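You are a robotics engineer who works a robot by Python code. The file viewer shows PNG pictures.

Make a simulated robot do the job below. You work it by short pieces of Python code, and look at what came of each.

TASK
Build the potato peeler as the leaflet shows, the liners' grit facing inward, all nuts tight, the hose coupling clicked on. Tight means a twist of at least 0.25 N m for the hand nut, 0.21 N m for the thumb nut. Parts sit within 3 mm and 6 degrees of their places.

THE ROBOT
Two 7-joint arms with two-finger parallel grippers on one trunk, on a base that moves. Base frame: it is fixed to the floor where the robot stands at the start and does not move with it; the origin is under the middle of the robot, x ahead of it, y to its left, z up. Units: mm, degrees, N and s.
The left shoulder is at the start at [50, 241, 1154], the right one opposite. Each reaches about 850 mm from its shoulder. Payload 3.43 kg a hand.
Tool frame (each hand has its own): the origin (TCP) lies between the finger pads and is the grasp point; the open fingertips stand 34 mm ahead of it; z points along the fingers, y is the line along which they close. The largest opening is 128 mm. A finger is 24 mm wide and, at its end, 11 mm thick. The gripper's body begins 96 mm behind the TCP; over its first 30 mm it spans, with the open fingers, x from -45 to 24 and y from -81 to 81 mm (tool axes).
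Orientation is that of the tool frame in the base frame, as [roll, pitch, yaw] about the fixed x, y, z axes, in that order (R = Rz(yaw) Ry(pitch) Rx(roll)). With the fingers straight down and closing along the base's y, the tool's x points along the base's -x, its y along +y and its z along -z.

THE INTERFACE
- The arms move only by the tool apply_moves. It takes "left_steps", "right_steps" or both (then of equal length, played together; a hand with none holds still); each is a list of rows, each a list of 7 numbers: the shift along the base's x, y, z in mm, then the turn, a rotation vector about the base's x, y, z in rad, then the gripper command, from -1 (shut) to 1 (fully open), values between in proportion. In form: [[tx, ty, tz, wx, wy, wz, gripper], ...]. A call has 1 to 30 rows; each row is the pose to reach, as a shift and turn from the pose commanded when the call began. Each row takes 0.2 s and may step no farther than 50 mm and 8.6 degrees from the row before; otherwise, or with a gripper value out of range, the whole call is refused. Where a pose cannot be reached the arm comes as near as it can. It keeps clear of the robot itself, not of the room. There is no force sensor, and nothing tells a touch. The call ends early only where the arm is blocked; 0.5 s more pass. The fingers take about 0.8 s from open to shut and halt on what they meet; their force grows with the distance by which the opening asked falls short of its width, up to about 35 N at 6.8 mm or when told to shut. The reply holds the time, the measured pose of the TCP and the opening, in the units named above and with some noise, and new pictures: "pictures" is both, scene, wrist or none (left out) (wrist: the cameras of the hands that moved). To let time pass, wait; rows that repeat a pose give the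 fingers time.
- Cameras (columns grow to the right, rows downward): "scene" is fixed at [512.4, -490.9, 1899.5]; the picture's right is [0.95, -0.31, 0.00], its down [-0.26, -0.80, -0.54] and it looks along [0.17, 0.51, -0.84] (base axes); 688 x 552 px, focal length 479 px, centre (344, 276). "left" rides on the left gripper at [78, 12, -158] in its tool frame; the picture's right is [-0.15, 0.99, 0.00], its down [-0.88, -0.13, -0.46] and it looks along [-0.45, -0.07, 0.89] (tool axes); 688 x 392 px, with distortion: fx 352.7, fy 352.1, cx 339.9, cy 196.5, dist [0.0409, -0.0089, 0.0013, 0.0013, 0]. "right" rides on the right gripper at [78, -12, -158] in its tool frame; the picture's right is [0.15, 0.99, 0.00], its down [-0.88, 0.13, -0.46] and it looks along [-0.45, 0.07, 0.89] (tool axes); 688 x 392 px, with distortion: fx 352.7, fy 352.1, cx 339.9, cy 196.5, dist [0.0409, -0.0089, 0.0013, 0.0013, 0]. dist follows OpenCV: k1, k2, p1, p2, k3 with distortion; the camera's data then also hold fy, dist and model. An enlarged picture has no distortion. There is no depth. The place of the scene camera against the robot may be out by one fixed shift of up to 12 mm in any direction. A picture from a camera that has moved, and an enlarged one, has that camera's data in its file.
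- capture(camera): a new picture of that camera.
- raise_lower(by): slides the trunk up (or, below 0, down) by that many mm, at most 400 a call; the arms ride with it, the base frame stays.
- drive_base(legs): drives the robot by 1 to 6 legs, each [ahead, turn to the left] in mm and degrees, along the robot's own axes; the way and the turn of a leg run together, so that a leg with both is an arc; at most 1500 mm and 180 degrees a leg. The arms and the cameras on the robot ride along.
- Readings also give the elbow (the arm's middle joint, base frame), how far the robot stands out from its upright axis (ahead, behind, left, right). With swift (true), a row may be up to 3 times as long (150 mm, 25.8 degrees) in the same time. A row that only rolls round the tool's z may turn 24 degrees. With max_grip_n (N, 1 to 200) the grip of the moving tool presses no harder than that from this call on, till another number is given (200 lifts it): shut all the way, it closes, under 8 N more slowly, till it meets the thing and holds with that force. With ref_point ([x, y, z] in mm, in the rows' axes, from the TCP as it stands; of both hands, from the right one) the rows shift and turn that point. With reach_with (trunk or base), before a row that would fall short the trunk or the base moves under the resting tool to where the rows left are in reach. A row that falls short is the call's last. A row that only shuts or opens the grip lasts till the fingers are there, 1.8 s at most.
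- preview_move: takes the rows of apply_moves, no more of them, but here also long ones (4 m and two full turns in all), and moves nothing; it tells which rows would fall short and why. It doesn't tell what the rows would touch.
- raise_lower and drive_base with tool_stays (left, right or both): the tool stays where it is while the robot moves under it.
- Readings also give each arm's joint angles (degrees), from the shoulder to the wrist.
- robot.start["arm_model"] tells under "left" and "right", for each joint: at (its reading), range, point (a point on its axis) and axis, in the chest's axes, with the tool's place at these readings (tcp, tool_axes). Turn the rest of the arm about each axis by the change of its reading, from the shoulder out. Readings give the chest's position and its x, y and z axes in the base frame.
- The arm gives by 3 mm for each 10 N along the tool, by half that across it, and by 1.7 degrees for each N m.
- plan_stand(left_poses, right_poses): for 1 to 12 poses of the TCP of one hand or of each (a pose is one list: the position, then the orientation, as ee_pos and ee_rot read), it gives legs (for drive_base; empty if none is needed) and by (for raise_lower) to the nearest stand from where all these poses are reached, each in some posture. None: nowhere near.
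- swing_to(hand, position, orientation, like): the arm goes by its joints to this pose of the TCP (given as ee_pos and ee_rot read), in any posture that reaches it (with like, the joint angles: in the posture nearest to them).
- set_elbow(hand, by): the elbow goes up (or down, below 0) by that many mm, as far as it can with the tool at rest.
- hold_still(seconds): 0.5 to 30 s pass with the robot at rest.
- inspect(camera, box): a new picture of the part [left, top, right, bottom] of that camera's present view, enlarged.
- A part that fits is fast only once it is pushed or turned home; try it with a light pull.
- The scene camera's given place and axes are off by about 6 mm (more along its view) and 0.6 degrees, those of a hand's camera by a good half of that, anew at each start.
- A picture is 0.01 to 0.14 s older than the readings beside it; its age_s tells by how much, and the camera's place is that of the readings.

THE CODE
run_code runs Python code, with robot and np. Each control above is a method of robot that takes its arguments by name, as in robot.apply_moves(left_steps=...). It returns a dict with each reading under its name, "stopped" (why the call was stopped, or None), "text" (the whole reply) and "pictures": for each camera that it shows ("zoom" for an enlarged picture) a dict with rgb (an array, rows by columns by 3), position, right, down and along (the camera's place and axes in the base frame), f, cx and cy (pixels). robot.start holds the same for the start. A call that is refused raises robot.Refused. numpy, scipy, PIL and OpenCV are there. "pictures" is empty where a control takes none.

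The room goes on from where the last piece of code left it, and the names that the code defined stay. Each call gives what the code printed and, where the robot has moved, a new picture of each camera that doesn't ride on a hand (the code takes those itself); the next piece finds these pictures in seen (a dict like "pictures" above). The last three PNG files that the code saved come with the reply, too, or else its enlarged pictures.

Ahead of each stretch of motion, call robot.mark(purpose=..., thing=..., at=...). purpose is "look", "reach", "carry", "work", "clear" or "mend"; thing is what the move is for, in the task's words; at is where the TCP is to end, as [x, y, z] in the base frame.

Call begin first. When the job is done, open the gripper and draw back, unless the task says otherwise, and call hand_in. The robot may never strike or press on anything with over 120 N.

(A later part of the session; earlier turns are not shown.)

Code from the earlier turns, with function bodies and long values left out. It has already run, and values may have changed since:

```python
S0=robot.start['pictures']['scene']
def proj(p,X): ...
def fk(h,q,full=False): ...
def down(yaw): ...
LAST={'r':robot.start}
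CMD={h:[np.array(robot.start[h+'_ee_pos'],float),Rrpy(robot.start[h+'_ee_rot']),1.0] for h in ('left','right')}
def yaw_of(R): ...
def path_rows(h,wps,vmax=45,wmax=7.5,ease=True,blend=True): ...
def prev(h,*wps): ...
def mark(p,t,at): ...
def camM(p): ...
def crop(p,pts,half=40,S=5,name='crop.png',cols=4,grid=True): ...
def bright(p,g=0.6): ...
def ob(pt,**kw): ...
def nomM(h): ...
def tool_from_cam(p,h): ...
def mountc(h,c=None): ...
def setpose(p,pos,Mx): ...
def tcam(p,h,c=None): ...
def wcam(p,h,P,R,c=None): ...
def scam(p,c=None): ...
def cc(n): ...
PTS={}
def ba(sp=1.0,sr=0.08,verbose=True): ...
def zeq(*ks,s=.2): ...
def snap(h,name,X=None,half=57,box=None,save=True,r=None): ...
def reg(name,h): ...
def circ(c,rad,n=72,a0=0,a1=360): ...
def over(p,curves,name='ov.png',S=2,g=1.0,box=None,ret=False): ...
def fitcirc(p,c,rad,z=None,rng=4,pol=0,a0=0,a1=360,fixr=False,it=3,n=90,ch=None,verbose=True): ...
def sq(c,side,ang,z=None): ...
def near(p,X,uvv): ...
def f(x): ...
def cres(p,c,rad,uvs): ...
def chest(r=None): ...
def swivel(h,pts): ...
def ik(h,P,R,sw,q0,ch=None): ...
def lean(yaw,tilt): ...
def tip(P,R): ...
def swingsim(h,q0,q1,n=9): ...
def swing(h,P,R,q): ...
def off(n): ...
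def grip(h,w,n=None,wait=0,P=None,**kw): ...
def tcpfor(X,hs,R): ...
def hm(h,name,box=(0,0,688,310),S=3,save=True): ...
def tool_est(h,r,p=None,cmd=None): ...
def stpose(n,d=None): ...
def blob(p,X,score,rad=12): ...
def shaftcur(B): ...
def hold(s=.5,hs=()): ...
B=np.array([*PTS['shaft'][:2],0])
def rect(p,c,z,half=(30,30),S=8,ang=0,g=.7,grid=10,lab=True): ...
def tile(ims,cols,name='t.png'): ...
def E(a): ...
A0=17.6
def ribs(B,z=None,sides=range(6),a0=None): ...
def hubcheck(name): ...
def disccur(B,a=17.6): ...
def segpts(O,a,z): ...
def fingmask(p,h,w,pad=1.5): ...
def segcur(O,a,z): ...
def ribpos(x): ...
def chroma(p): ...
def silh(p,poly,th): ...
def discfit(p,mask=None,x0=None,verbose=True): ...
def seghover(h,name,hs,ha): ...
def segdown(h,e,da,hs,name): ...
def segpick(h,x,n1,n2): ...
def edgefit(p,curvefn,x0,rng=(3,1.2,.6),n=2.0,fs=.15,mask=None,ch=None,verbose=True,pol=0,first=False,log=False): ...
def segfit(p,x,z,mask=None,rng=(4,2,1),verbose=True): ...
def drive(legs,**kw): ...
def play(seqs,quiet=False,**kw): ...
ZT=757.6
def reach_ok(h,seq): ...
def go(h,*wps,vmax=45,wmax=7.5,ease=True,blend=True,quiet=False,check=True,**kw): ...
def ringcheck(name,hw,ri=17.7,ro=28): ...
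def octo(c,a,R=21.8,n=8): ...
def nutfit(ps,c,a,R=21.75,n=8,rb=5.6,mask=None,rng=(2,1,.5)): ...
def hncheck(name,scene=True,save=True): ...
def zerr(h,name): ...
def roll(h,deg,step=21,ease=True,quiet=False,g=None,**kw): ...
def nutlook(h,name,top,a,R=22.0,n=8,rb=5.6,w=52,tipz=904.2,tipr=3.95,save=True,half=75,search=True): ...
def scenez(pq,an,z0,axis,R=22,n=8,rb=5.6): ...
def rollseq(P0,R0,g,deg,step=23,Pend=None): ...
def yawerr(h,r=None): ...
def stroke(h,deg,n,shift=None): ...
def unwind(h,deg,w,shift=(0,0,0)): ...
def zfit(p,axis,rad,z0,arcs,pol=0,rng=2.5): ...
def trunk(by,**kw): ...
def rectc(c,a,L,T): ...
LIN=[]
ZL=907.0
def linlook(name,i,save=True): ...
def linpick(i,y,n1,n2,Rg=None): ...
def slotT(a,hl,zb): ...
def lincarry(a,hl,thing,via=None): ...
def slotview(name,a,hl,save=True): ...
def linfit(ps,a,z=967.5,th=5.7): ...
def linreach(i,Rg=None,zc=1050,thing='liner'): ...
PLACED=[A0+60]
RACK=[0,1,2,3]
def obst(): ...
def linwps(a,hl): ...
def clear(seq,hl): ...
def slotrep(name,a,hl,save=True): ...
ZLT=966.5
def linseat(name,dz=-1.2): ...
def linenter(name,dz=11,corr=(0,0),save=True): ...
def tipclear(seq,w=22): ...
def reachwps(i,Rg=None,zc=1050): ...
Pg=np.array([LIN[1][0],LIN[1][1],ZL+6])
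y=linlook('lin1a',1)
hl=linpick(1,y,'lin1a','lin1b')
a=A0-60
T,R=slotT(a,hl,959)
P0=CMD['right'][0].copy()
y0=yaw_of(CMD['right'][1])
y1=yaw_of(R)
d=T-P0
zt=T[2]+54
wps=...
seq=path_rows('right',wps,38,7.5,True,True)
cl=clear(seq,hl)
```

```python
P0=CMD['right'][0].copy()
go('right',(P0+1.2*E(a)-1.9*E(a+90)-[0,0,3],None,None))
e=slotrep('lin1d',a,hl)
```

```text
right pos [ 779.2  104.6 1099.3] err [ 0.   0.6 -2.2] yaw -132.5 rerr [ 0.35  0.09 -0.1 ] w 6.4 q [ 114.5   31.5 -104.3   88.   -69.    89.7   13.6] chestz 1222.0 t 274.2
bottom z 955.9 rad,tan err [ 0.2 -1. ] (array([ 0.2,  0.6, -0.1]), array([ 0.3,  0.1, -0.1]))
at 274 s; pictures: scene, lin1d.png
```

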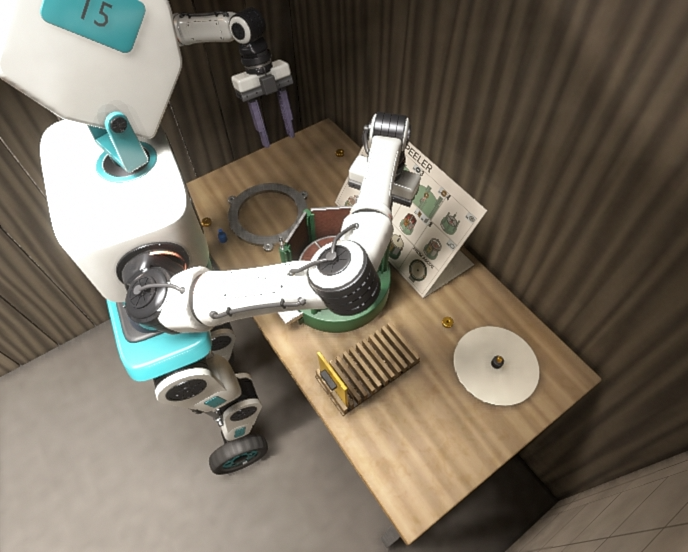

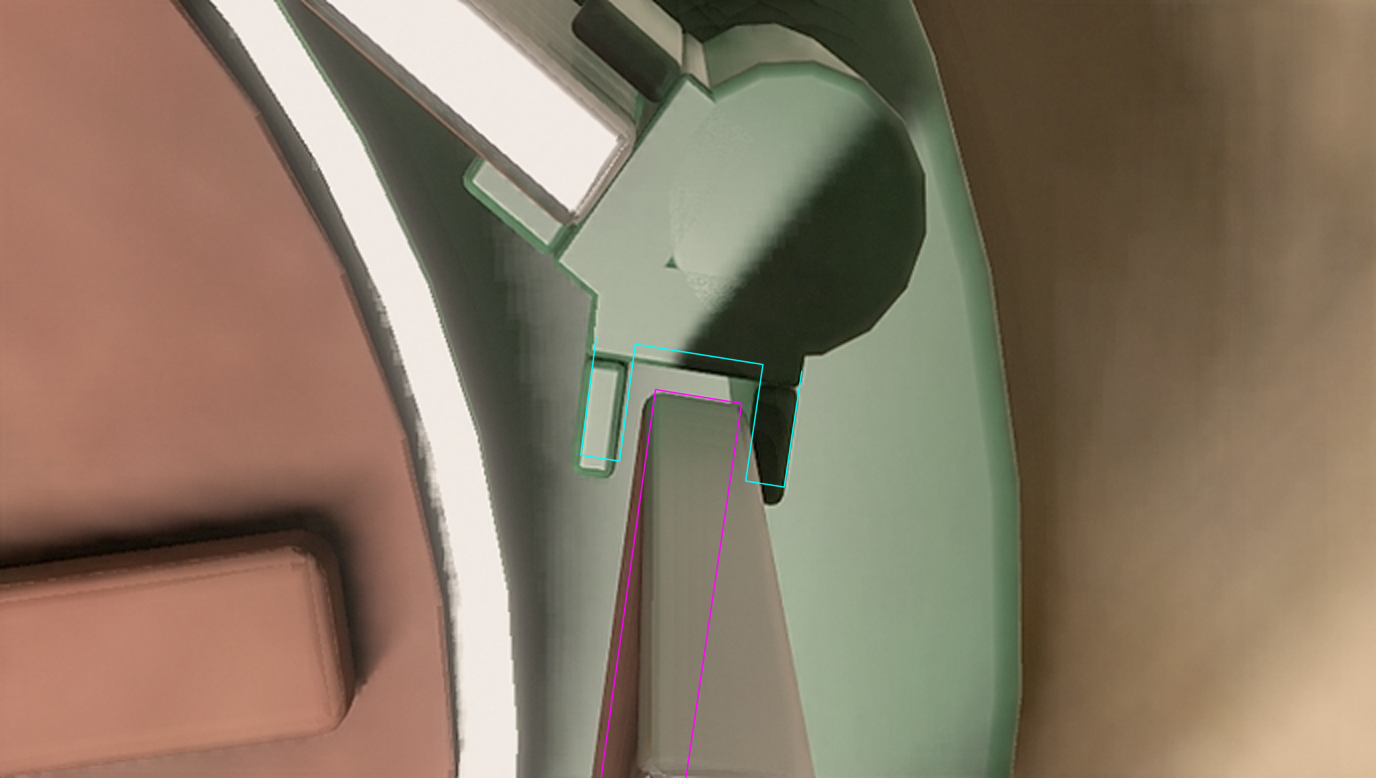

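```python
d,dr=linenter('lin1e',corr=(-.1,.4),save=False)
if d[2]<2.2 and np.abs(dr[:2]).max()<.55: linseat('lin1f',dz=-.5)
```

```text
right pos [ 779.3  104.6 1090.4] err [-0.1  0.2 -0.1] yaw -132.5 rerr [ 0.35  0.09 -0.1 ] w 6.4 q [ 113.5   31.6 -104.7   88.6  -69.9   88.6   14. ] chestz 1222.0 t 275.4
bottom z 945.3 rad,tan err [-0.3 -1.1] (array([-0.3,  0.5,  0.3]), array([ 0.3,  0.2, -0.1]))
right pos [778.3 105.  972.7] err [-1.1  0.6  1.2] yaw -132.5 rerr [ 0.36 -0.05 -0.1 ] w 6.4 q [ 103.5   31.7 -111.    92.2  -78.6   75.9   16.7] chestz 1219.4 t 276.9
top z 967.2304026589226 (array([-0.8,  0.8,  1.2]), array([ 0.3,  0. , -0.1]))
at 277 s; pictures: scene, lin1f.png
```

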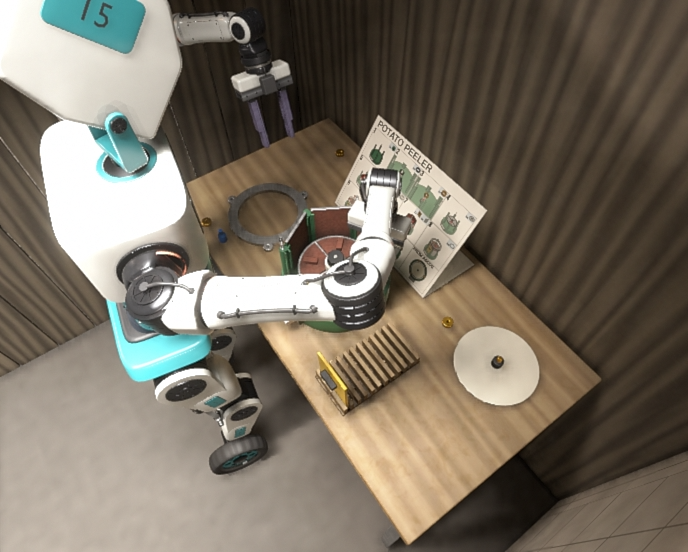

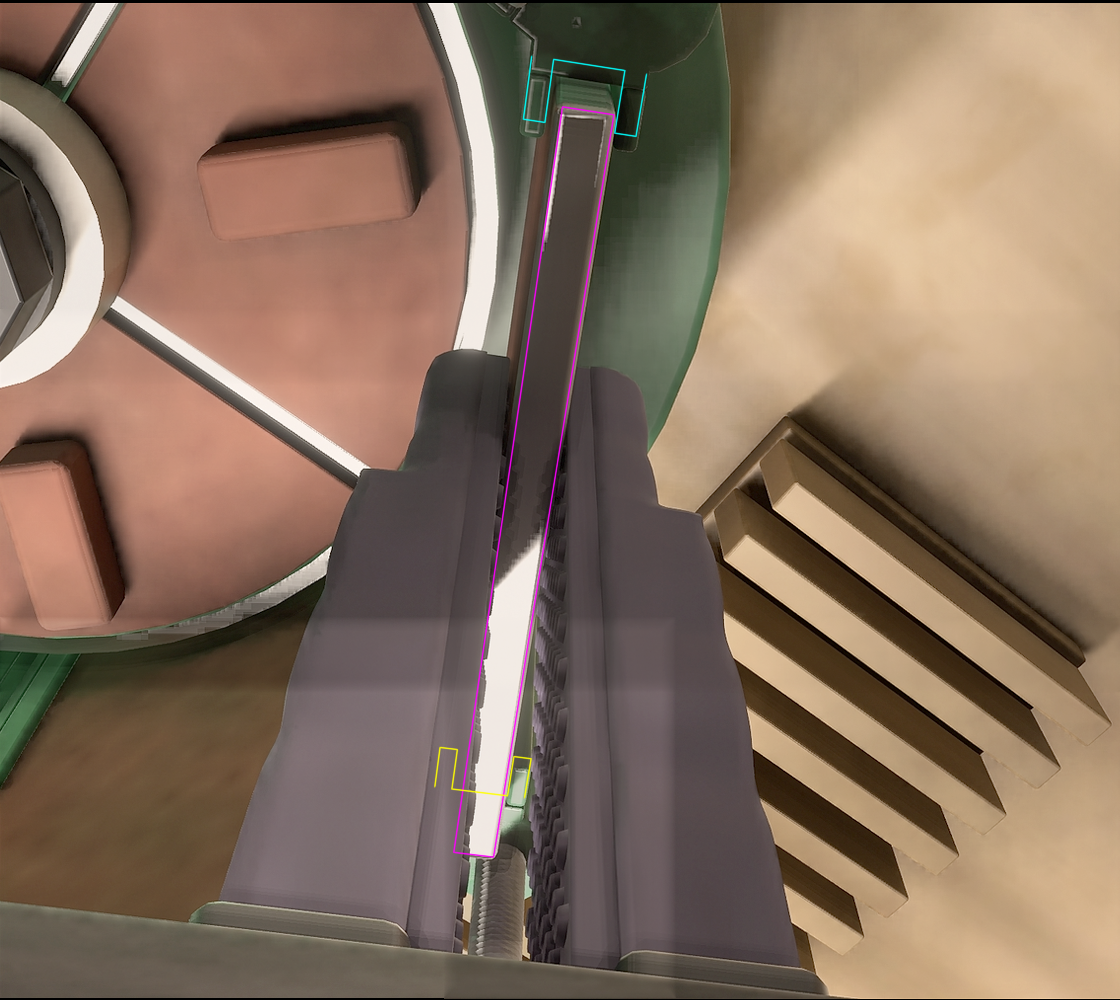

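```python
mark('clear','liner',CMD['right'][0]+[0,0,70])
grip('right',22,quiet=True)
ps=hm('right','lin1g',(200,60,480,310),4,save=False);y=linfit(ps,a,ZLT)
PLACED.append(a)
P0=CMD['right'][0].copy();y0=yaw_of(CMD['right'][1]);y1=-72.2;Pg=np.array([607,-109.9,ZL+6]);d=Pg-P0;d[2]=0
wps=[(P0+[0,0,48],None,None),(np.array([*(P0+d*.08)[:2],1046]),y0+(y1-y0)*.08,None),(np.array([*(P0+d*.4)[:2],1046]),y0+(y1-y0)*.4,None),(np.array([*(P0+d*.9)[:2],995]),y1,30),(Pg+[0,0,45],None,30)]
seq=path_rows('right',wps,42,7.5,True,True);cl=tipclear(seq);print(cl);print(reach_ok('right',seq))
# door carry preview
a=A0+180;hl0=np.array([-.8,0,6.]);T,R=slotT(a,hl0,959);d2=T-Pg;d2[2]=0
wps2=wps+[(Pg,None,None),(Pg+[0,0,45],None,None),(Pg+d2*.03+[0,0,110],None,None),(np.array([*(Pg+d2*.25)[:2],1128]),None,None),(np.array([*(Pg+d2*.8)[:2],1135]),R,None),(T+[0,0,20],None,None),(T,None,None)]
prev('right',*wps2);print(T)
```

```text
fit [778.39, 104.61, -42.52] mad 0.11 n 127 / 144
rad 105.81909746548077 tan -1.0790521966793083 ang -0.12159796935696932
{'stud4': (15.2, 3), 'liner': (6.0, 0), 'rack0': (17.3, 10)}
every row is in reach
every row is in reach
[ 600.   145.6 1105. ]
at 278 s; pictures: scene, 867_zoom.png, 868_zoom.png, 869_zoom.png
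```

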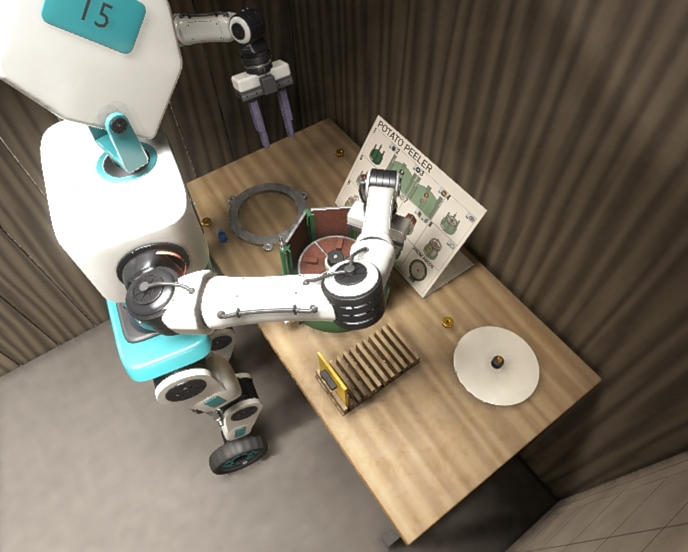

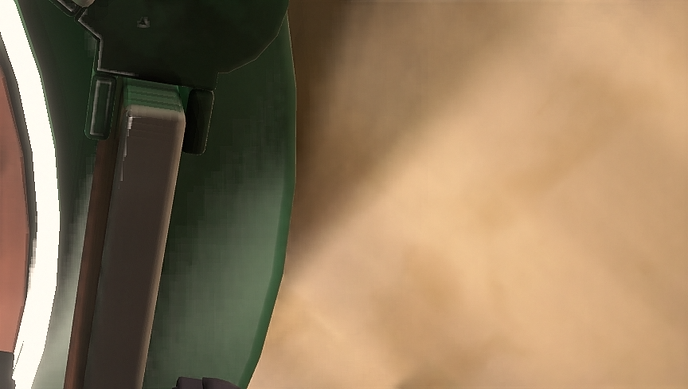

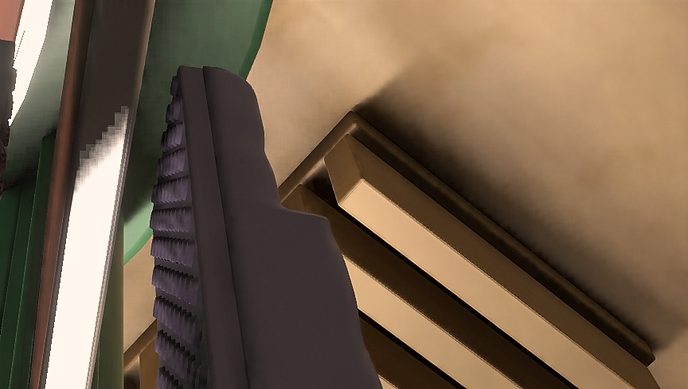

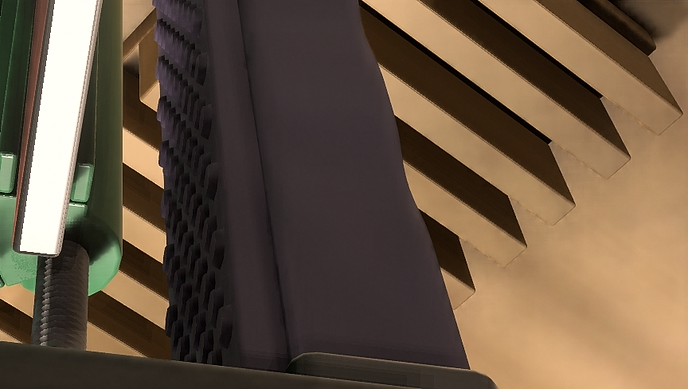

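```python
mark('reach','door',Pg);go('right',*wps,vmax=42)
y=linlook('door_a',0);print(y,LIN[0],off('door_a'))
```

```text
right pos [ 606.3 -108.8  956.3] err [-0.7  1.1 -1.7] yaw -72.2 rerr [-0.1  -0.03 -0.  ] w 29.1 q [ 105.4   88.2 -112.5  135.6  -94.8   84.8  -53. ] chestz 1222.3 t 280.4
fit [602.54, -112.73, 17.67] mad 0.08 n 145 / 146
[ 602.5 -112.7   17.7] [ 603.6 -110.8   17.8  104.4    6.5] (array([-0.9,  0.7, -0.9]), array([-0.1,  0. , -0.1]))
at 280 s; pictures: scene, door_a.png
```

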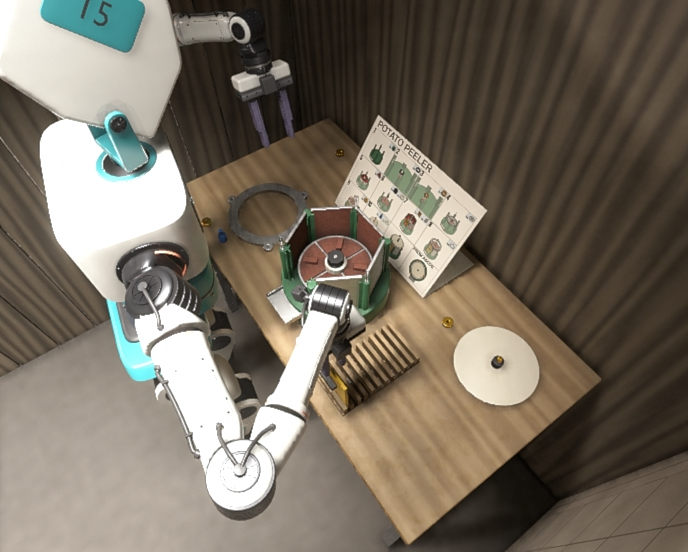

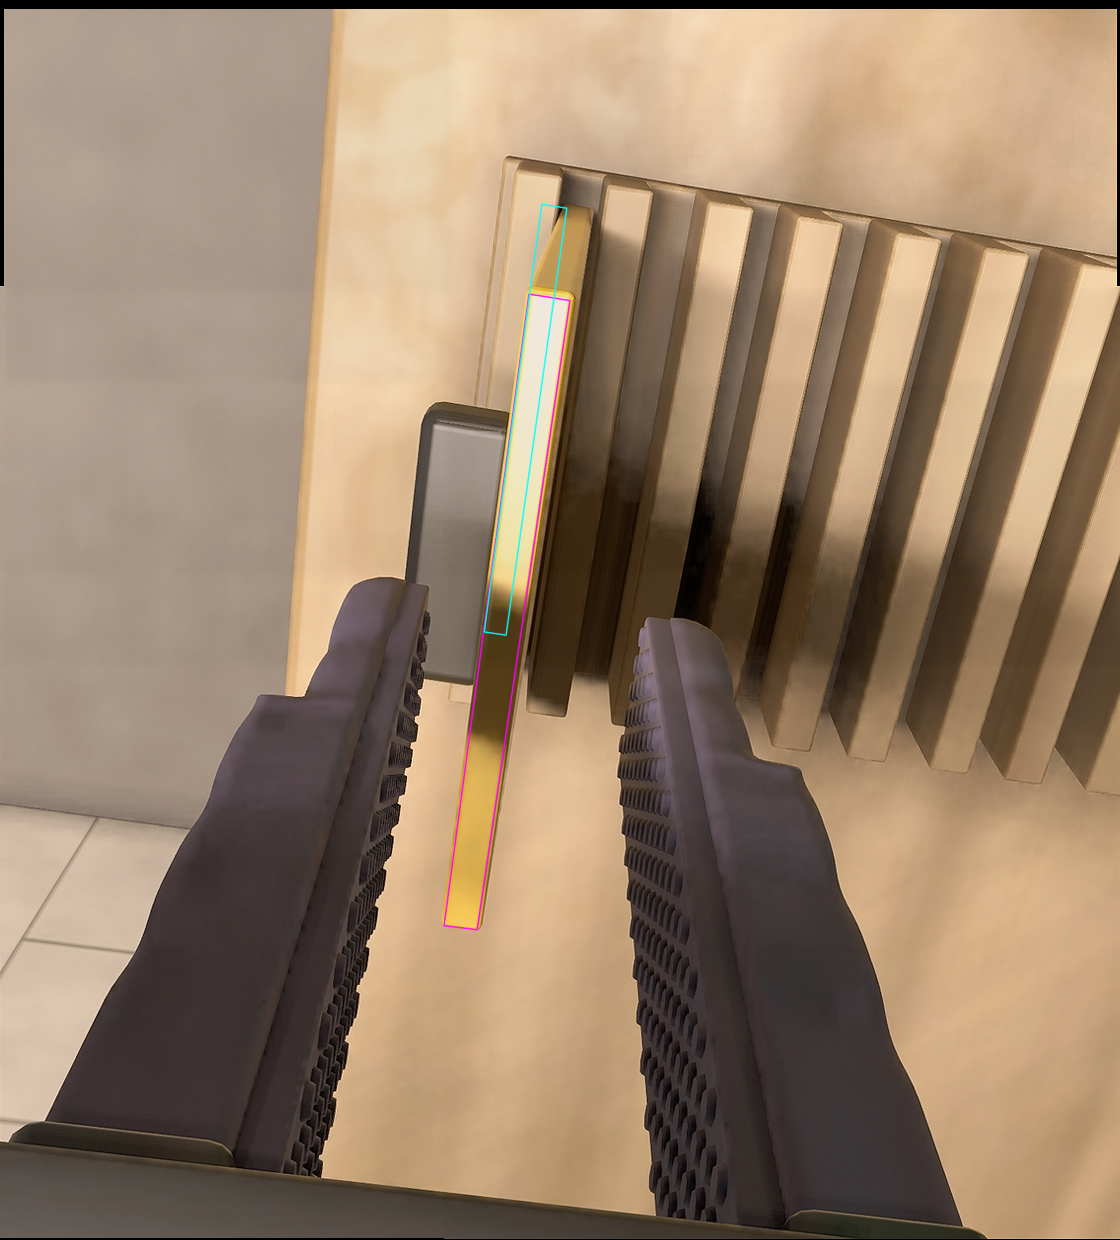

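```python
y2=y.copy();y2[:2]+=5*E(17.7)[:2];y2[2]=17.7;LIN[0][:2]=y2[:2]
hl=linpick(0,y2,'door_a','door_b');RACK.remove(0)
a=A0+180
T,R=slotT(a,hl,959);print(T,yaw_of(R))
P0=CMD['right'][0].copy();d=T-P0;d[2]=0
wps=[(P0+[0,0,45],None,None),(P0+d*.03+[0,0,120],None,None),(np.array([*(P0+d*.25)[:2],1122]),None,None),(np.array([*(P0+d*.8)[:2],1130]),R,None),(T+[0,0,16],None,None),(T,None,None)]
seq=path_rows('right',wps,38,7.5,True,True);cl=clear(seq,hl);print(len(seq),cl);print(reach_ok('right',seq))
for s in seq: print(s[0],round(yaw_of(s[1]),1))
```

```text
right pos [ 606.4 -109.9  912.4] err [-1.6  1.9 -0.6] yaw -72.4 rerr [-0.06 -0.13 -0.15] w 6.5 q [  98.9   86.8 -116.3  133.6 -101.9   77.2  -52.3] chestz 1222.3 t 282.2
fit [606.5, -111.11, 17.82] mad 0.03 n 51 / 146
top centre in tool [ 0.4 -0.2  5.6] ang 0.24879509880059913 (array([-1.2,  0.3, -0.4]), array([-0.1, -0.1, -0.2]))
[ 600.5  144.5 1104.6] -72.4
13 {'post3': (np.float64(6.4), 11), 'rib3': (np.float64(6.4), 11), 'liner': (np.float64(7.6), 10), 'post2': (np.float64(6.4), 11), 'rib2': (np.float64(6.4), 11), 'stud2': (np.float64(5.9), 10)}
every row is in reach
[ 608.  -111.8  931.7] -72.2
[ 608.  -111.5  969. ] -72.2
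[ 607.9 -108.3 1006.2] -72.2
[ 607.7 -101.8 1042.9] -72.2
[ 607.3  -88.4 1077.7] -72.2
[ 606.7  -67.9 1108.8] -72.2
[ 605.8  -35.  1123.7] -72.3
[ 604.7    2.1 1127. ] -72.3
[ 603.6   39.4 1128.9] -72.3
[ 602.5   76.7 1129.9] -72.4
[ 601.4  114.  1128.9] -72.4
[ 600.5  144.5 1115.8] -72.4
[ 600.5  144.5 1104.6] -72.4
at 282 s; pictures: scene, door_b.png
```

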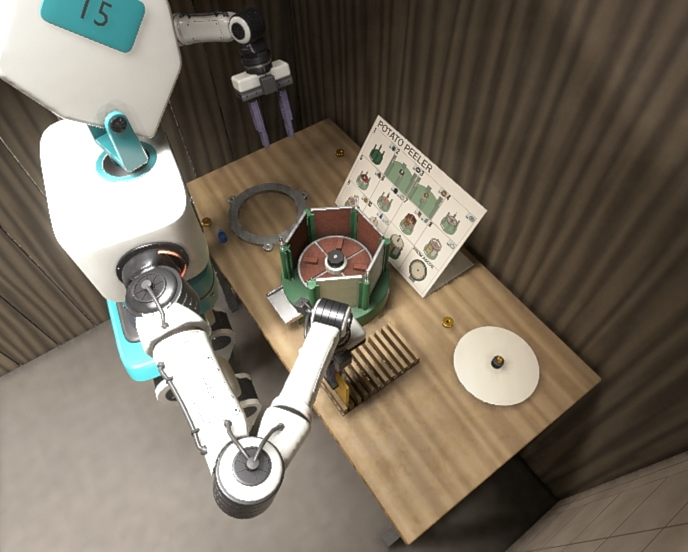

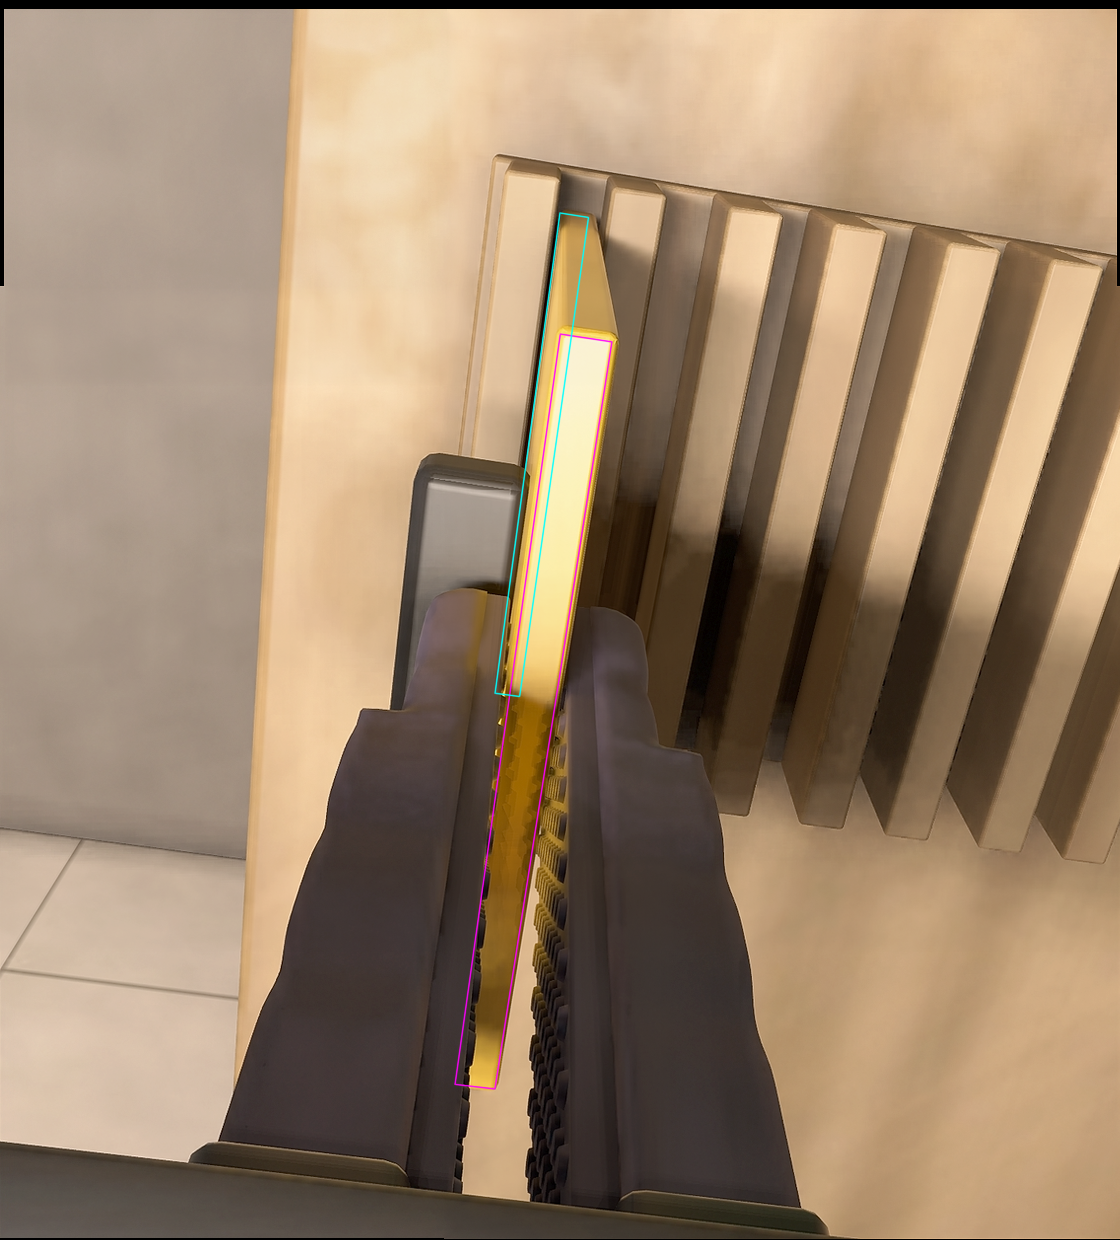

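```python
wps=[(P0+[0,0,45],None,None),(P0+d*.03+[0,0,120],None,None),(np.array([*(P0+d*.25)[:2],1122]),None,None),(np.array([*(P0+d*.8)[:2],1134]),R,None),(T+[0,-4,20],None,None),(T+[0,-1,0],None,None)]
mark('carry','door',T-[0,0,132]);go('right',*wps,vmax=34)
e=slotrep('door_c',a,hl)
```

```text
right pos [ 598.8  146.8 1104.4] err [-1.7  3.3 -0.2] yaw -72.4 rerr [-0.1  -0.03 -0.  ] w 6.5 q [122.4  31.7 -99.1 121.9 -62.1  83.3 -14.1] chestz 1222.3 t 285.7
bottom z 959.0 rad,tan err [ 1.6 -1.7] (array([-1.9,  2.4, -0. ]), array([-0.1,  0.1, -0. ]))
at 286 s; pictures: scene, door_c.png
```

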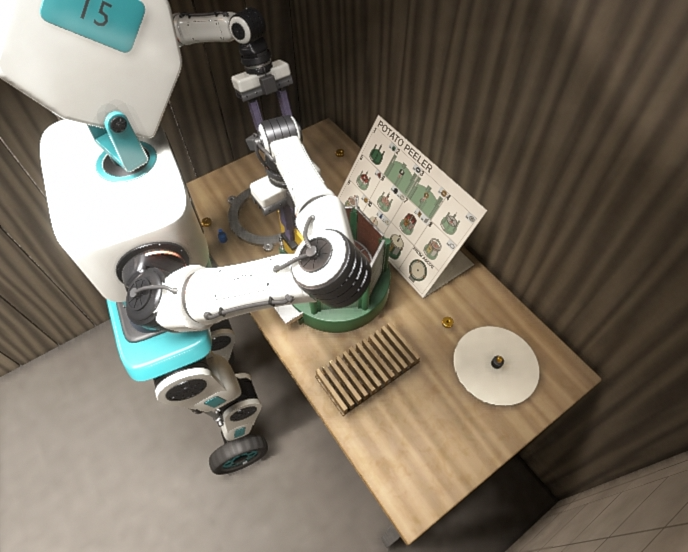

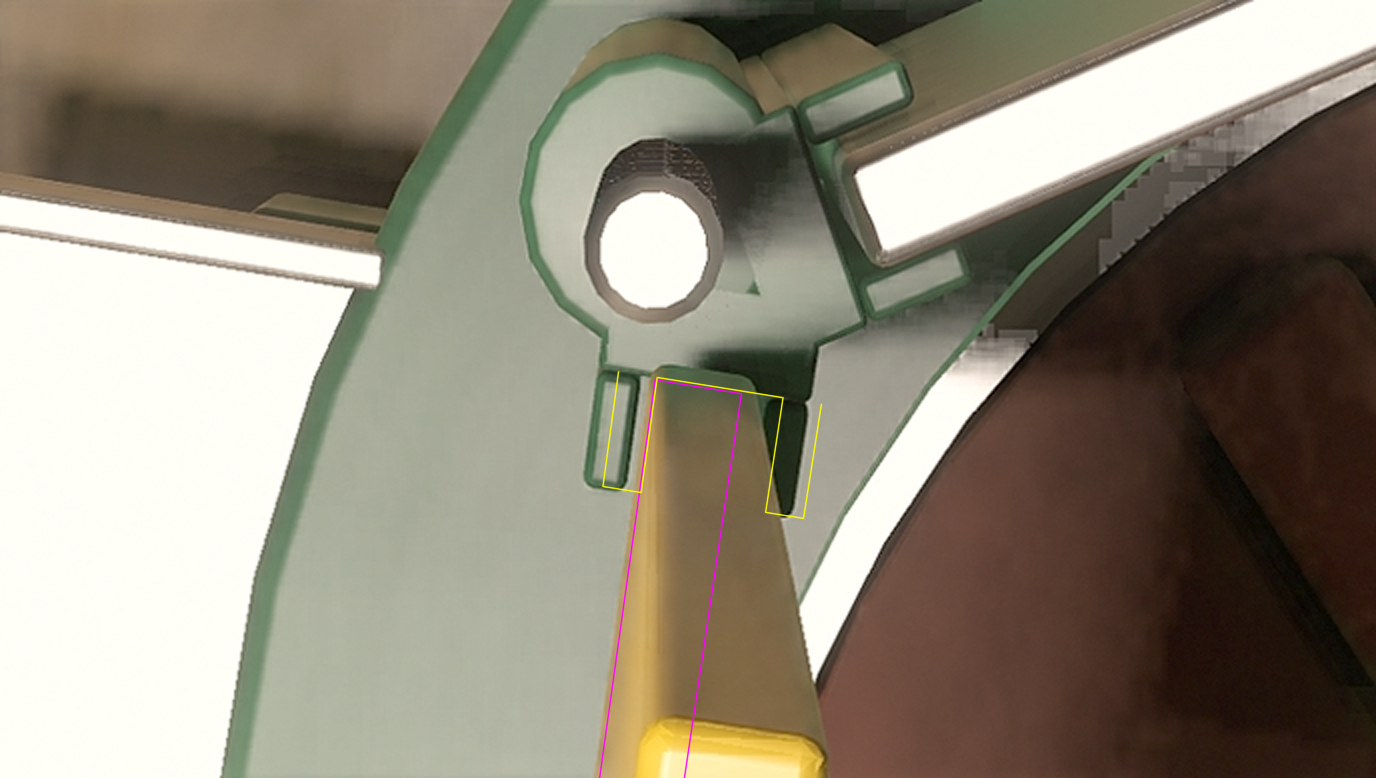

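```python
P0=CMD['right'][0].copy()
go('right',(P0-.1*E(a)+2.1*E(a+90)-[0,0,3.5],None,None))
e=slotrep('door_d',a,hl)
```

```text
right pos [ 599.8  144.1 1100. ] err [-1.5  2.6 -1.1] yaw -72.4 rerr [-0.1  -0.03 -0.  ] w 6.5 q [122.1  32.1 -99.5 122.2 -62.6  83.1 -14.3] chestz 1222.3 t 286.2
bottom z 954.8 rad,tan err [1.4 1.2] (array([-1.5,  1.7, -0.7]), array([-0.1,  0.1,  0. ]))
at 286 s; pictures: scene, door_d.png
```

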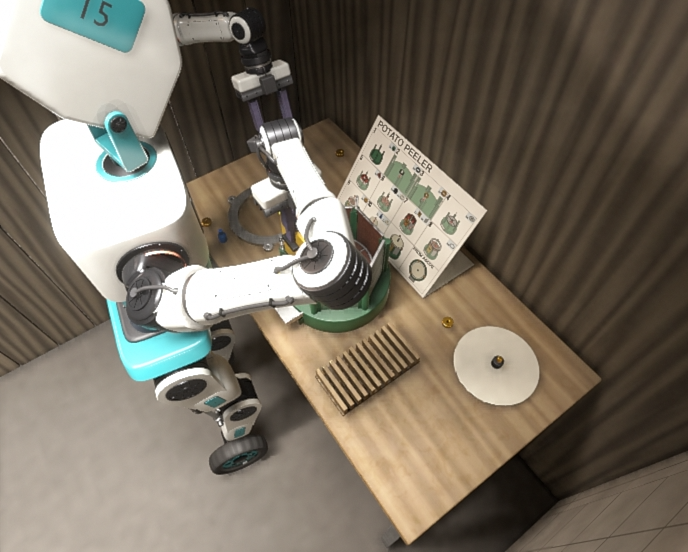

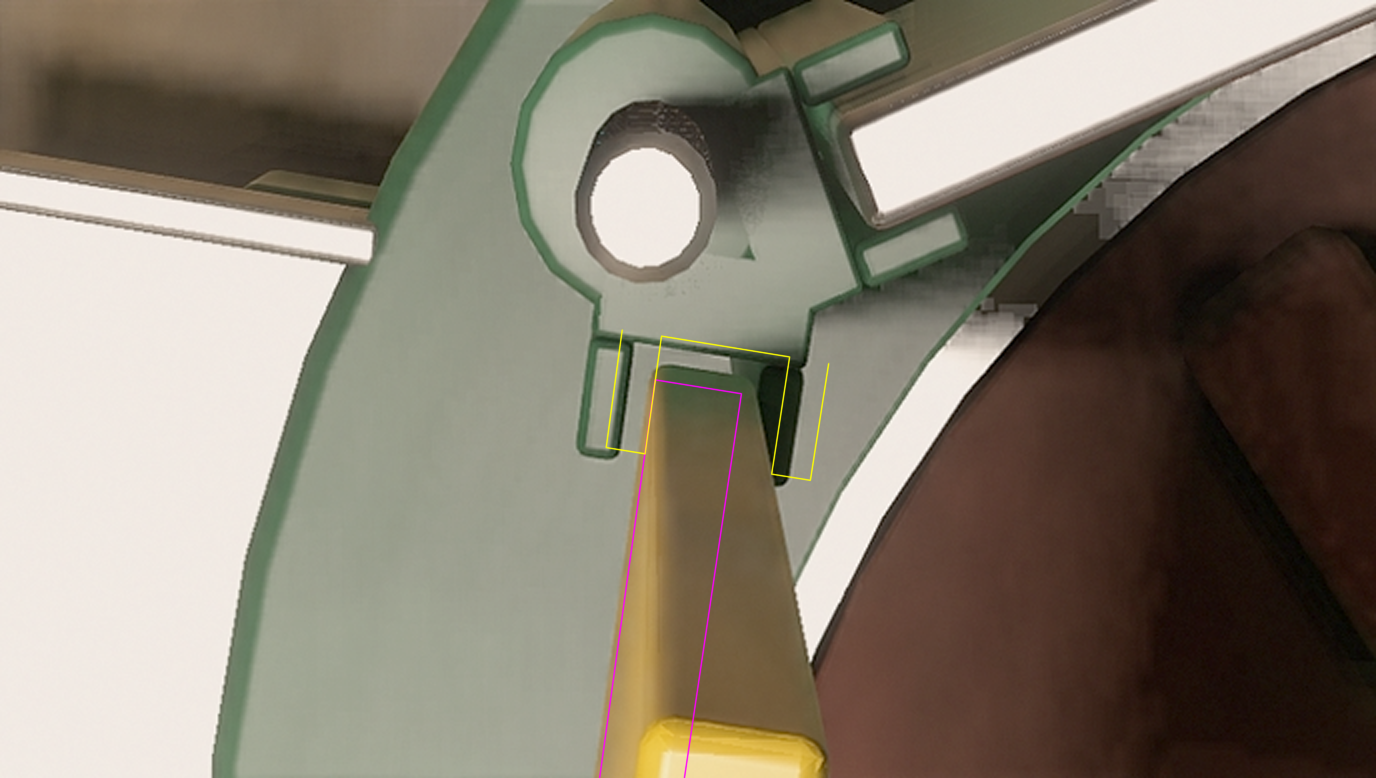

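```python
d,dr=linenter('door_e',dz=10,corr=(.55,0),save=True)
if d[2]<2.0 and np.abs(dr[:2]).max()<.5: linseat('door_f',dz=-.5)
```

```text
right pos [ 598.9  142.7 1091.4] err [-1.9  1.4  0.3] yaw -72.5 rerr [-0.16  0.16 -0.1 ] w 6.5 q [ 121.1   32.2 -100.3  123.   -64.1   82.2  -13.8] chestz 1222.3 t 287.5
bottom z 945.6 rad,tan err [2.1 2.4] (array([-1.1,  0.7,  0.1]), array([-0.2,  0.1, -0. ]))
right pos [598.4 142.8 971.4] err [-2.4  1.5 -0.2] yaw -72.3 rerr [-0.25  0.13  0.1 ] w 6.5 q [ 109.5   29.3 -112.4  126.9  -83.2   70.2   -7.4] chestz 1222.3 t 288.9
top z 966.7973971121941 (array([-2. ,  0.7,  0.8]), array([-0.1,  0.1,  0.1]))
at 289 s; pictures: scene, door_e.png, door_f.png
```

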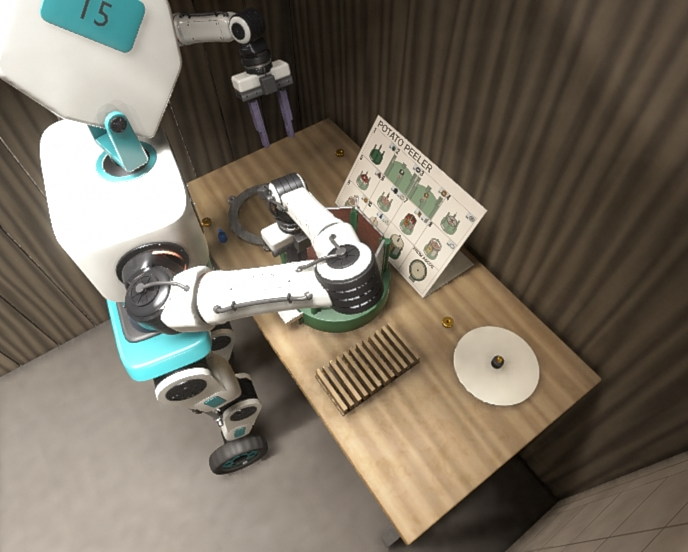

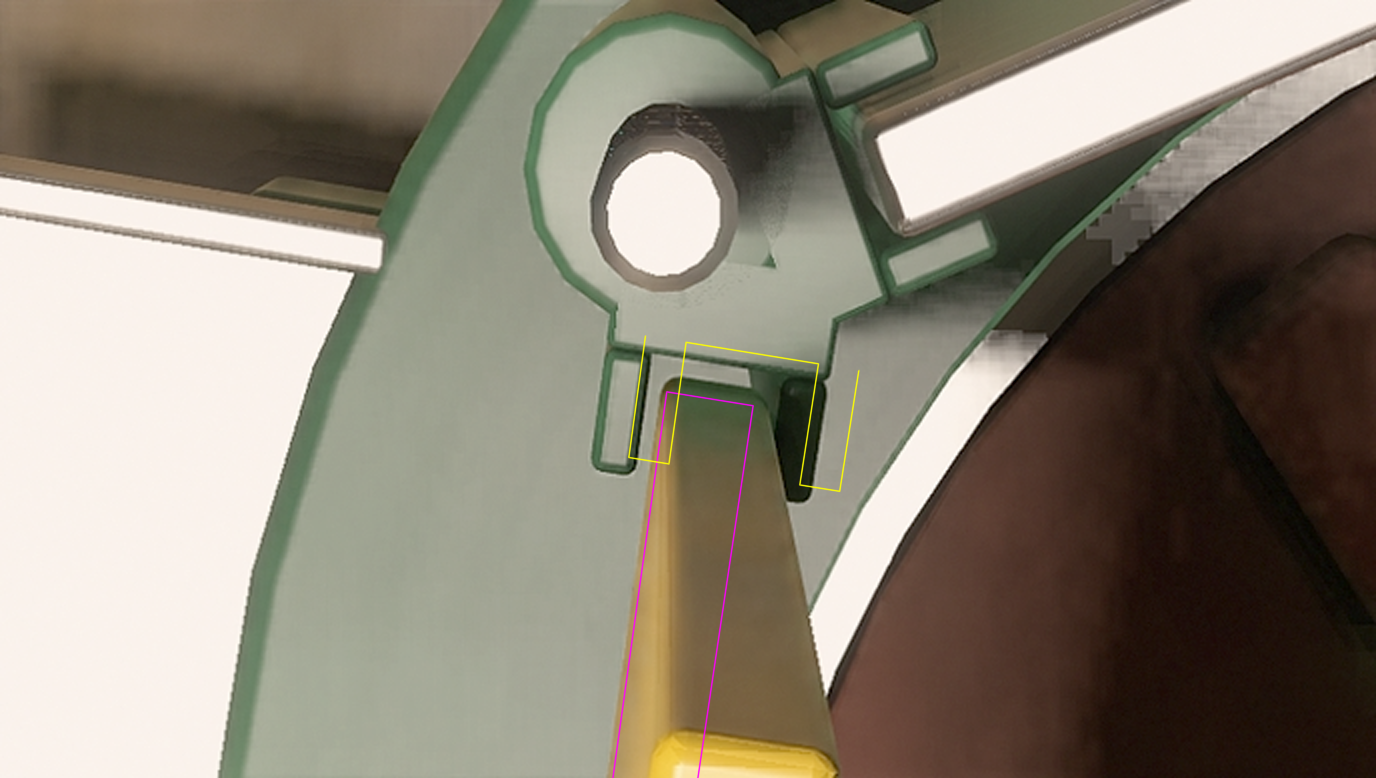

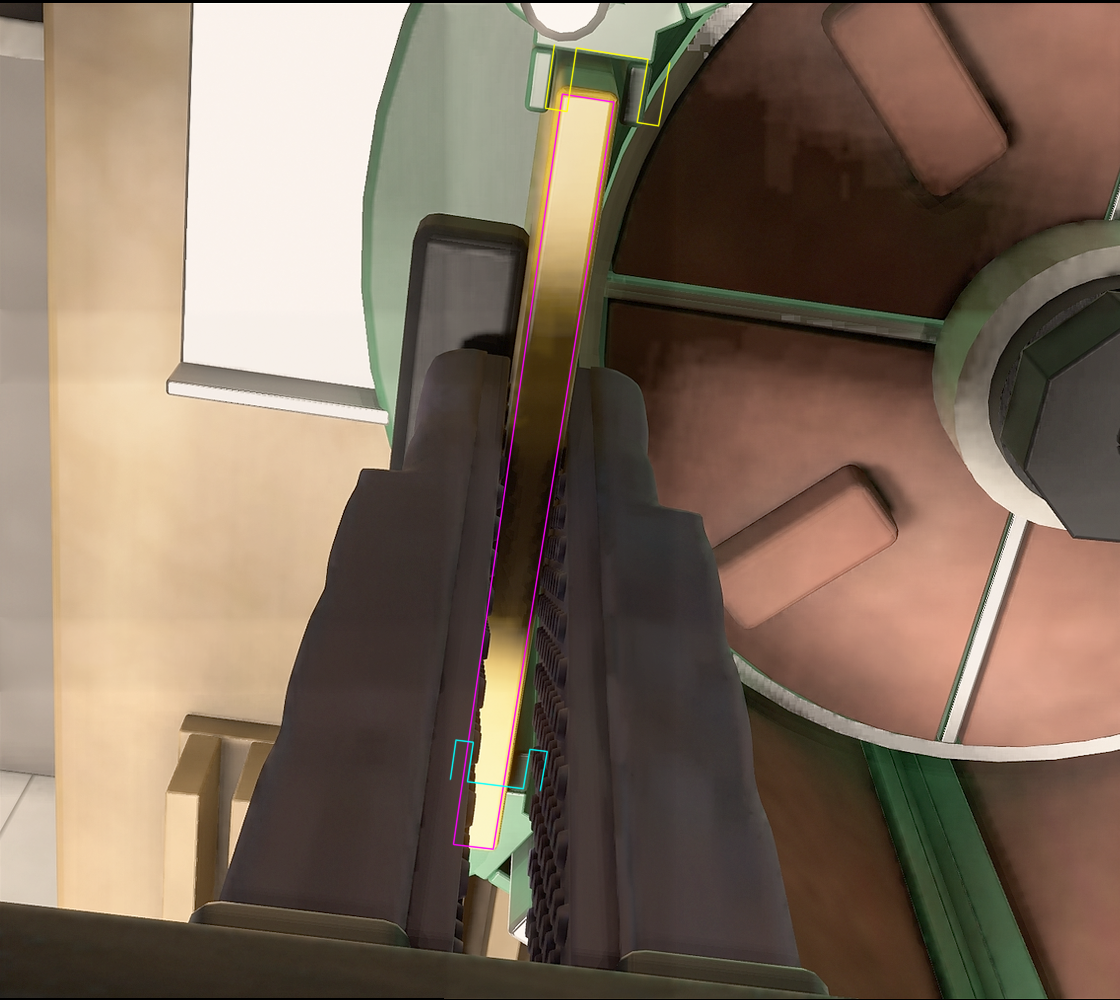

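```python
pl=hm('left','ringL0',(0,0,688,310),2,save=True)
```

```text
at 289 s; pictures: ringL0.png
```

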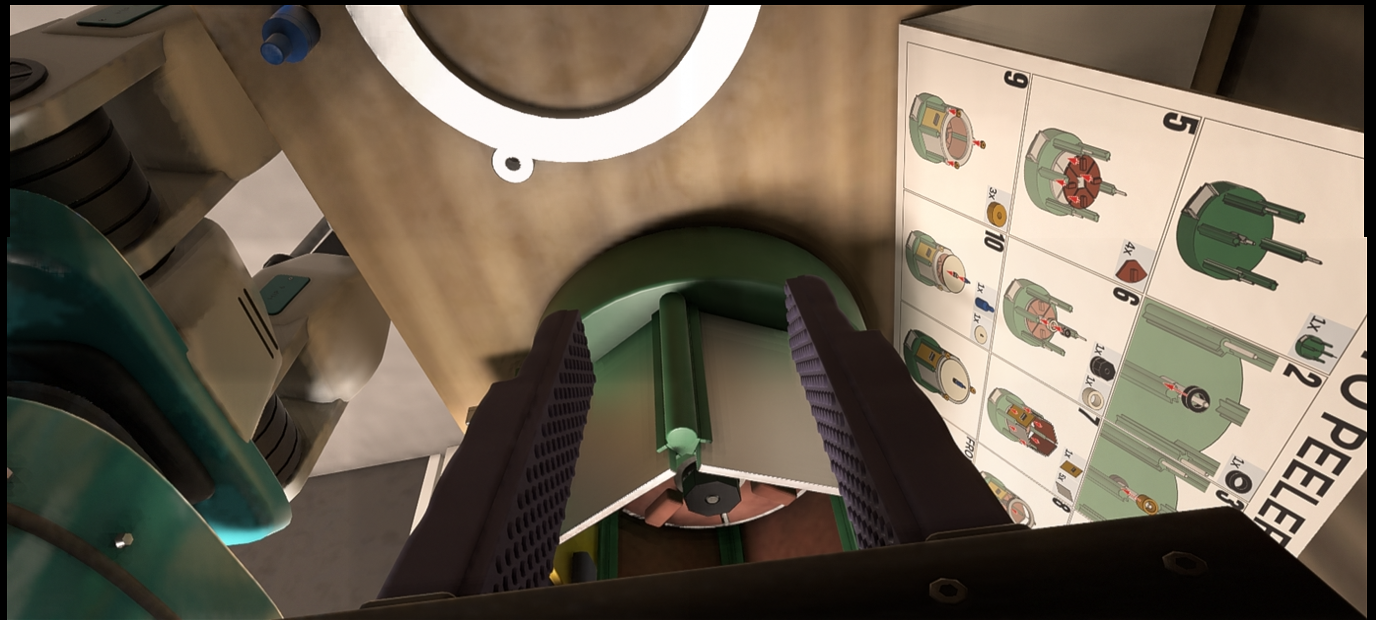

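```python
pz=snap('left','ringL1',PTS['lugA'],half=57,save=False)
ca,ra=fitcirc(pz,PTS['lugA'],4.9,rng=2.5)
cb,rb_=fitcirc(pz,ca,12,rng=2.5,a0=[(170,345)])
co,ro=fitcirc(pl,[580,486.5,769.2],117,rng=4,a0=[(185,245),(270,350)])
ci,ri=fitcirc(pl,[580,486.5,769.2],89,rng=4,a0=[(195,345)])
over(pz,[circ(ca,ra),circ(cb,rb_),circ(co,ro),circ(ci,ri),circ(ca-[0,0,11.6],ra)],S=2,g=1,name='ringL1.png')
SC=scam(S0)['position'];studR=PTS['studR']
def segd(p0,p1,q0,q1):
    A=p0+np.linspace(0,1,30)[:,None]*(p1-p0);Bq=q0+np.linspace(0,1,200)[:,None]*(q1-q0)
    return np.linalg.norm(A[:,None]-Bq[None],axis=2).min()
q0=np.array(LAST['r']['right_joint angles']);sw0=swivel('right',fk('right',q0,True)[2]);cp,cR=chest();print('swivel',sw0)
p0=robot.capture(camera='right')['pictures']['right']
for P,yw in [((825,-30,1040),-120),((840,-50,1020),-120),((850,-40,1030),-130),((820,-70,1020),-100),((860,-30,1040),-130),((870,-50,1050),-130)]:
    P=np.array(P,float);R=down(yw);q,e,sw=ik('right',P,R,sw0,q0);pts=[cR@x+cp for x in fk('right',q,True)[2]]
    el,wr=pts[3],pts[5]
    pc=wcam(p0,'right',P,R)
    print(P,yw,'e %.1f'%e,np.round(q),'los',round(segd(el,wr,SC,studR)),round(segd(pts[1],el,SC,studR)),round(segd(wr,P,SC,studR)),'px',proj(pc,[studR,B+127.8*E(47.6)+[0,0,997]]).round().tolist())
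```

```text
circle [551.07, 360.05, 769.22] r 5.18 mad 0.04 n 90
circle [551.08, 359.94, 769.22] r 13.29 mad 0.03 n 43
circle [578.91, 484.54, 769.2] r 120.87 mad 0.11 n 32
circle [578.94, 485.02, 769.2] r 91.83 mad 0.07 n 35
swivel 110.8254240652529
[ 825.  -30. 1040.] -120 e 0.0 [ 116.   44. -120.   84.  -70.   81.  -19.] los 19 85 111 px [[122.0, 78.0], [133.0, -160.0]]
[ 840.  -50. 1020.] -120 e 0.0 [ 113.   44. -120.   80.  -71.   80.  -23.] los 34 91 133 px [[42.0, 55.0], [2668.0, 3712.0]]
[ 850.  -40. 1030.] -130 e 0.0 [ 112.   42. -119.   77.  -71.   81.  -13.] los 27 78 138 px [[61.0, 129.0], [5.0, -140.0]]
[ 820.  -70. 1020.] -100 e 0.0 [ 116.   49. -123.   86.  -72.   79.  -42.] los 41 112 122 px [[107.0, -122.0], [16582.0, 110048.0]]
[ 860.  -30. 1040.] -130 e 0.0 [ 112.   39. -118.   73.  -70.   83.  -14.] los 20 65 144 px [[76.0, 147.0], [-203.0, -323.0]]
[ 870.  -50. 1050.] -130 e 0.0 [ 113.   39. -118.   69.  -69.   84.  -18.] los 24 66 161 px [[47.0, 122.0], [-176.0, -290.0]]
at 289 s; pictures: ringL1.png
```

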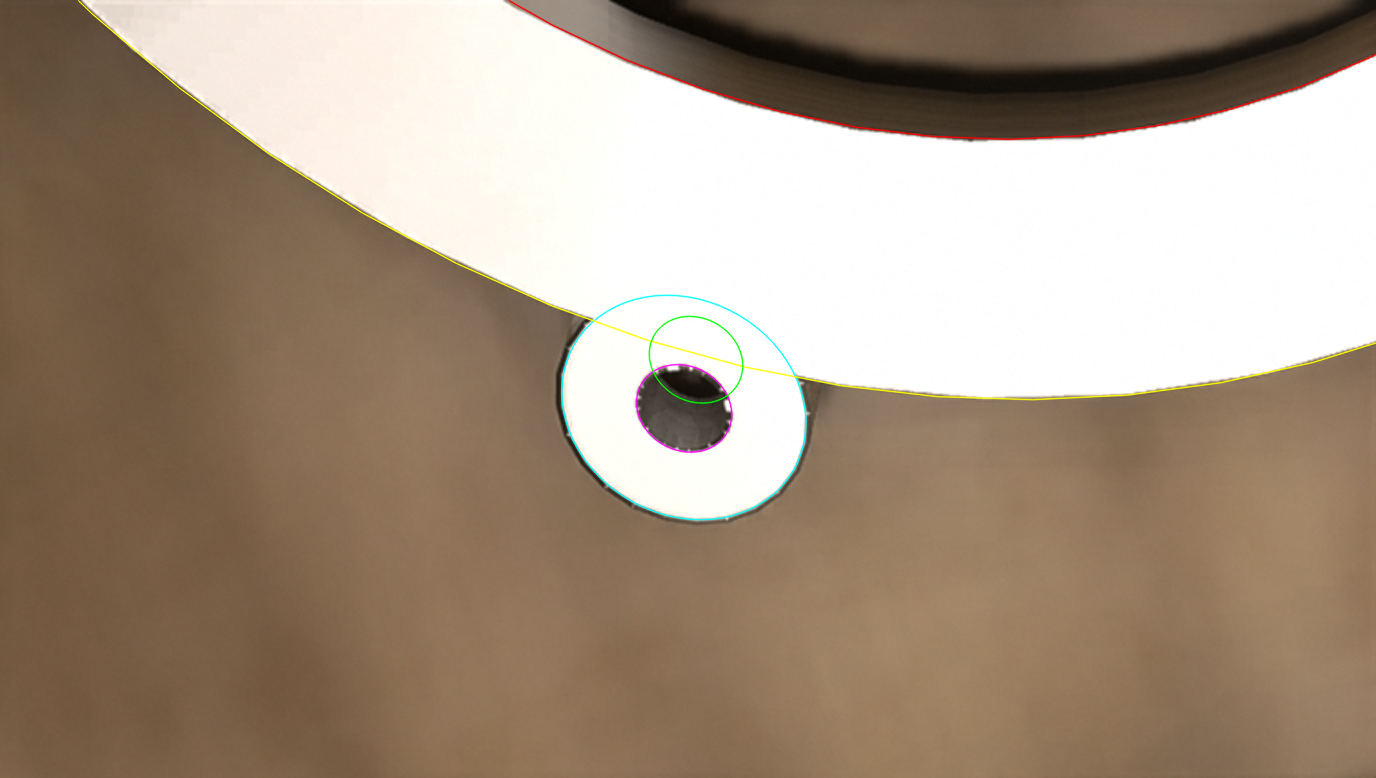

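```python
Cr=np.array([578.9,484.7,0]);ar=-102.6
Pg=Cr+106.4*E(ar+210)+[0,0,ZT+1.5+34];yg=ar+120
Pf=B+106.4*E(137.6)+[0,0,966.5+1.5+34]
print(Pg,yg,Pf)
P0=CMD['left'][0]
wl=[((P0+Pg)/2+[0,0,60],down(-25),50),(Pg+[0,0,90],down(yg),45),(Pg+[0,0,45],None,45)]
prev('left',*wl,(Pg,None,None),(Pg+[0,0,180],None,None),(Pg*.7+Pf*.3+[0,0,190],yg+9,None),(Pf+[0,0,50],47.6,None),(Pf,None,None))
Pp=np.array([838,-42,1056.]);P0r=CMD['right'][0].copy()
wr=[(P0r+[0,0,45],None,None),(P0r+(Pp-P0r)*[.12,.12,0]+[0,0,75],-78,None),((P0r+Pp)/2*[1,1,0]+[0,0,1056],-100,None),(Pp,-126,None)]
prev('right',*wr)
pc=wcam(p0,'right',Pp,down(-126));print(proj(pc,[studR,studR+[0,0,20]]))
print(tipclear(path_rows('right',wr)))
q0=np.array(LAST['r']['left_joint angles']);sw0=swivel('left',fk('left',q0,True)[2])
for P,yw in[(Pg,yg),(Pg+[0,0,180],yg),(Pf+[0,0,50],47.6),(Pf,47.6)]:
    q0,e,sw=ik('left',P,down(yw),sw0,q0);print(np.round(q0),round(e,1))
```

```text
[547.1 586.2 793.1] 17.400000000000006 [ 622.4  248.5 1002. ]
every row is in reach
every row is in reach
[[102.8  86.7]
 [ 79.8  93.4]]
{'stud4': (24.5, 4)}
[  4.  65. -29. 117.  56. -82.  47.] 0.0
[ 24.  78. -22. 129.  83. -99.  53.] 0.0
[  87.   15.  -75.  108.   92. -104.  134.] 0.0
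[  83.   16.  -80.  109.   86. -100.  133.] 0.0
at 289 s; pictures: scene
```

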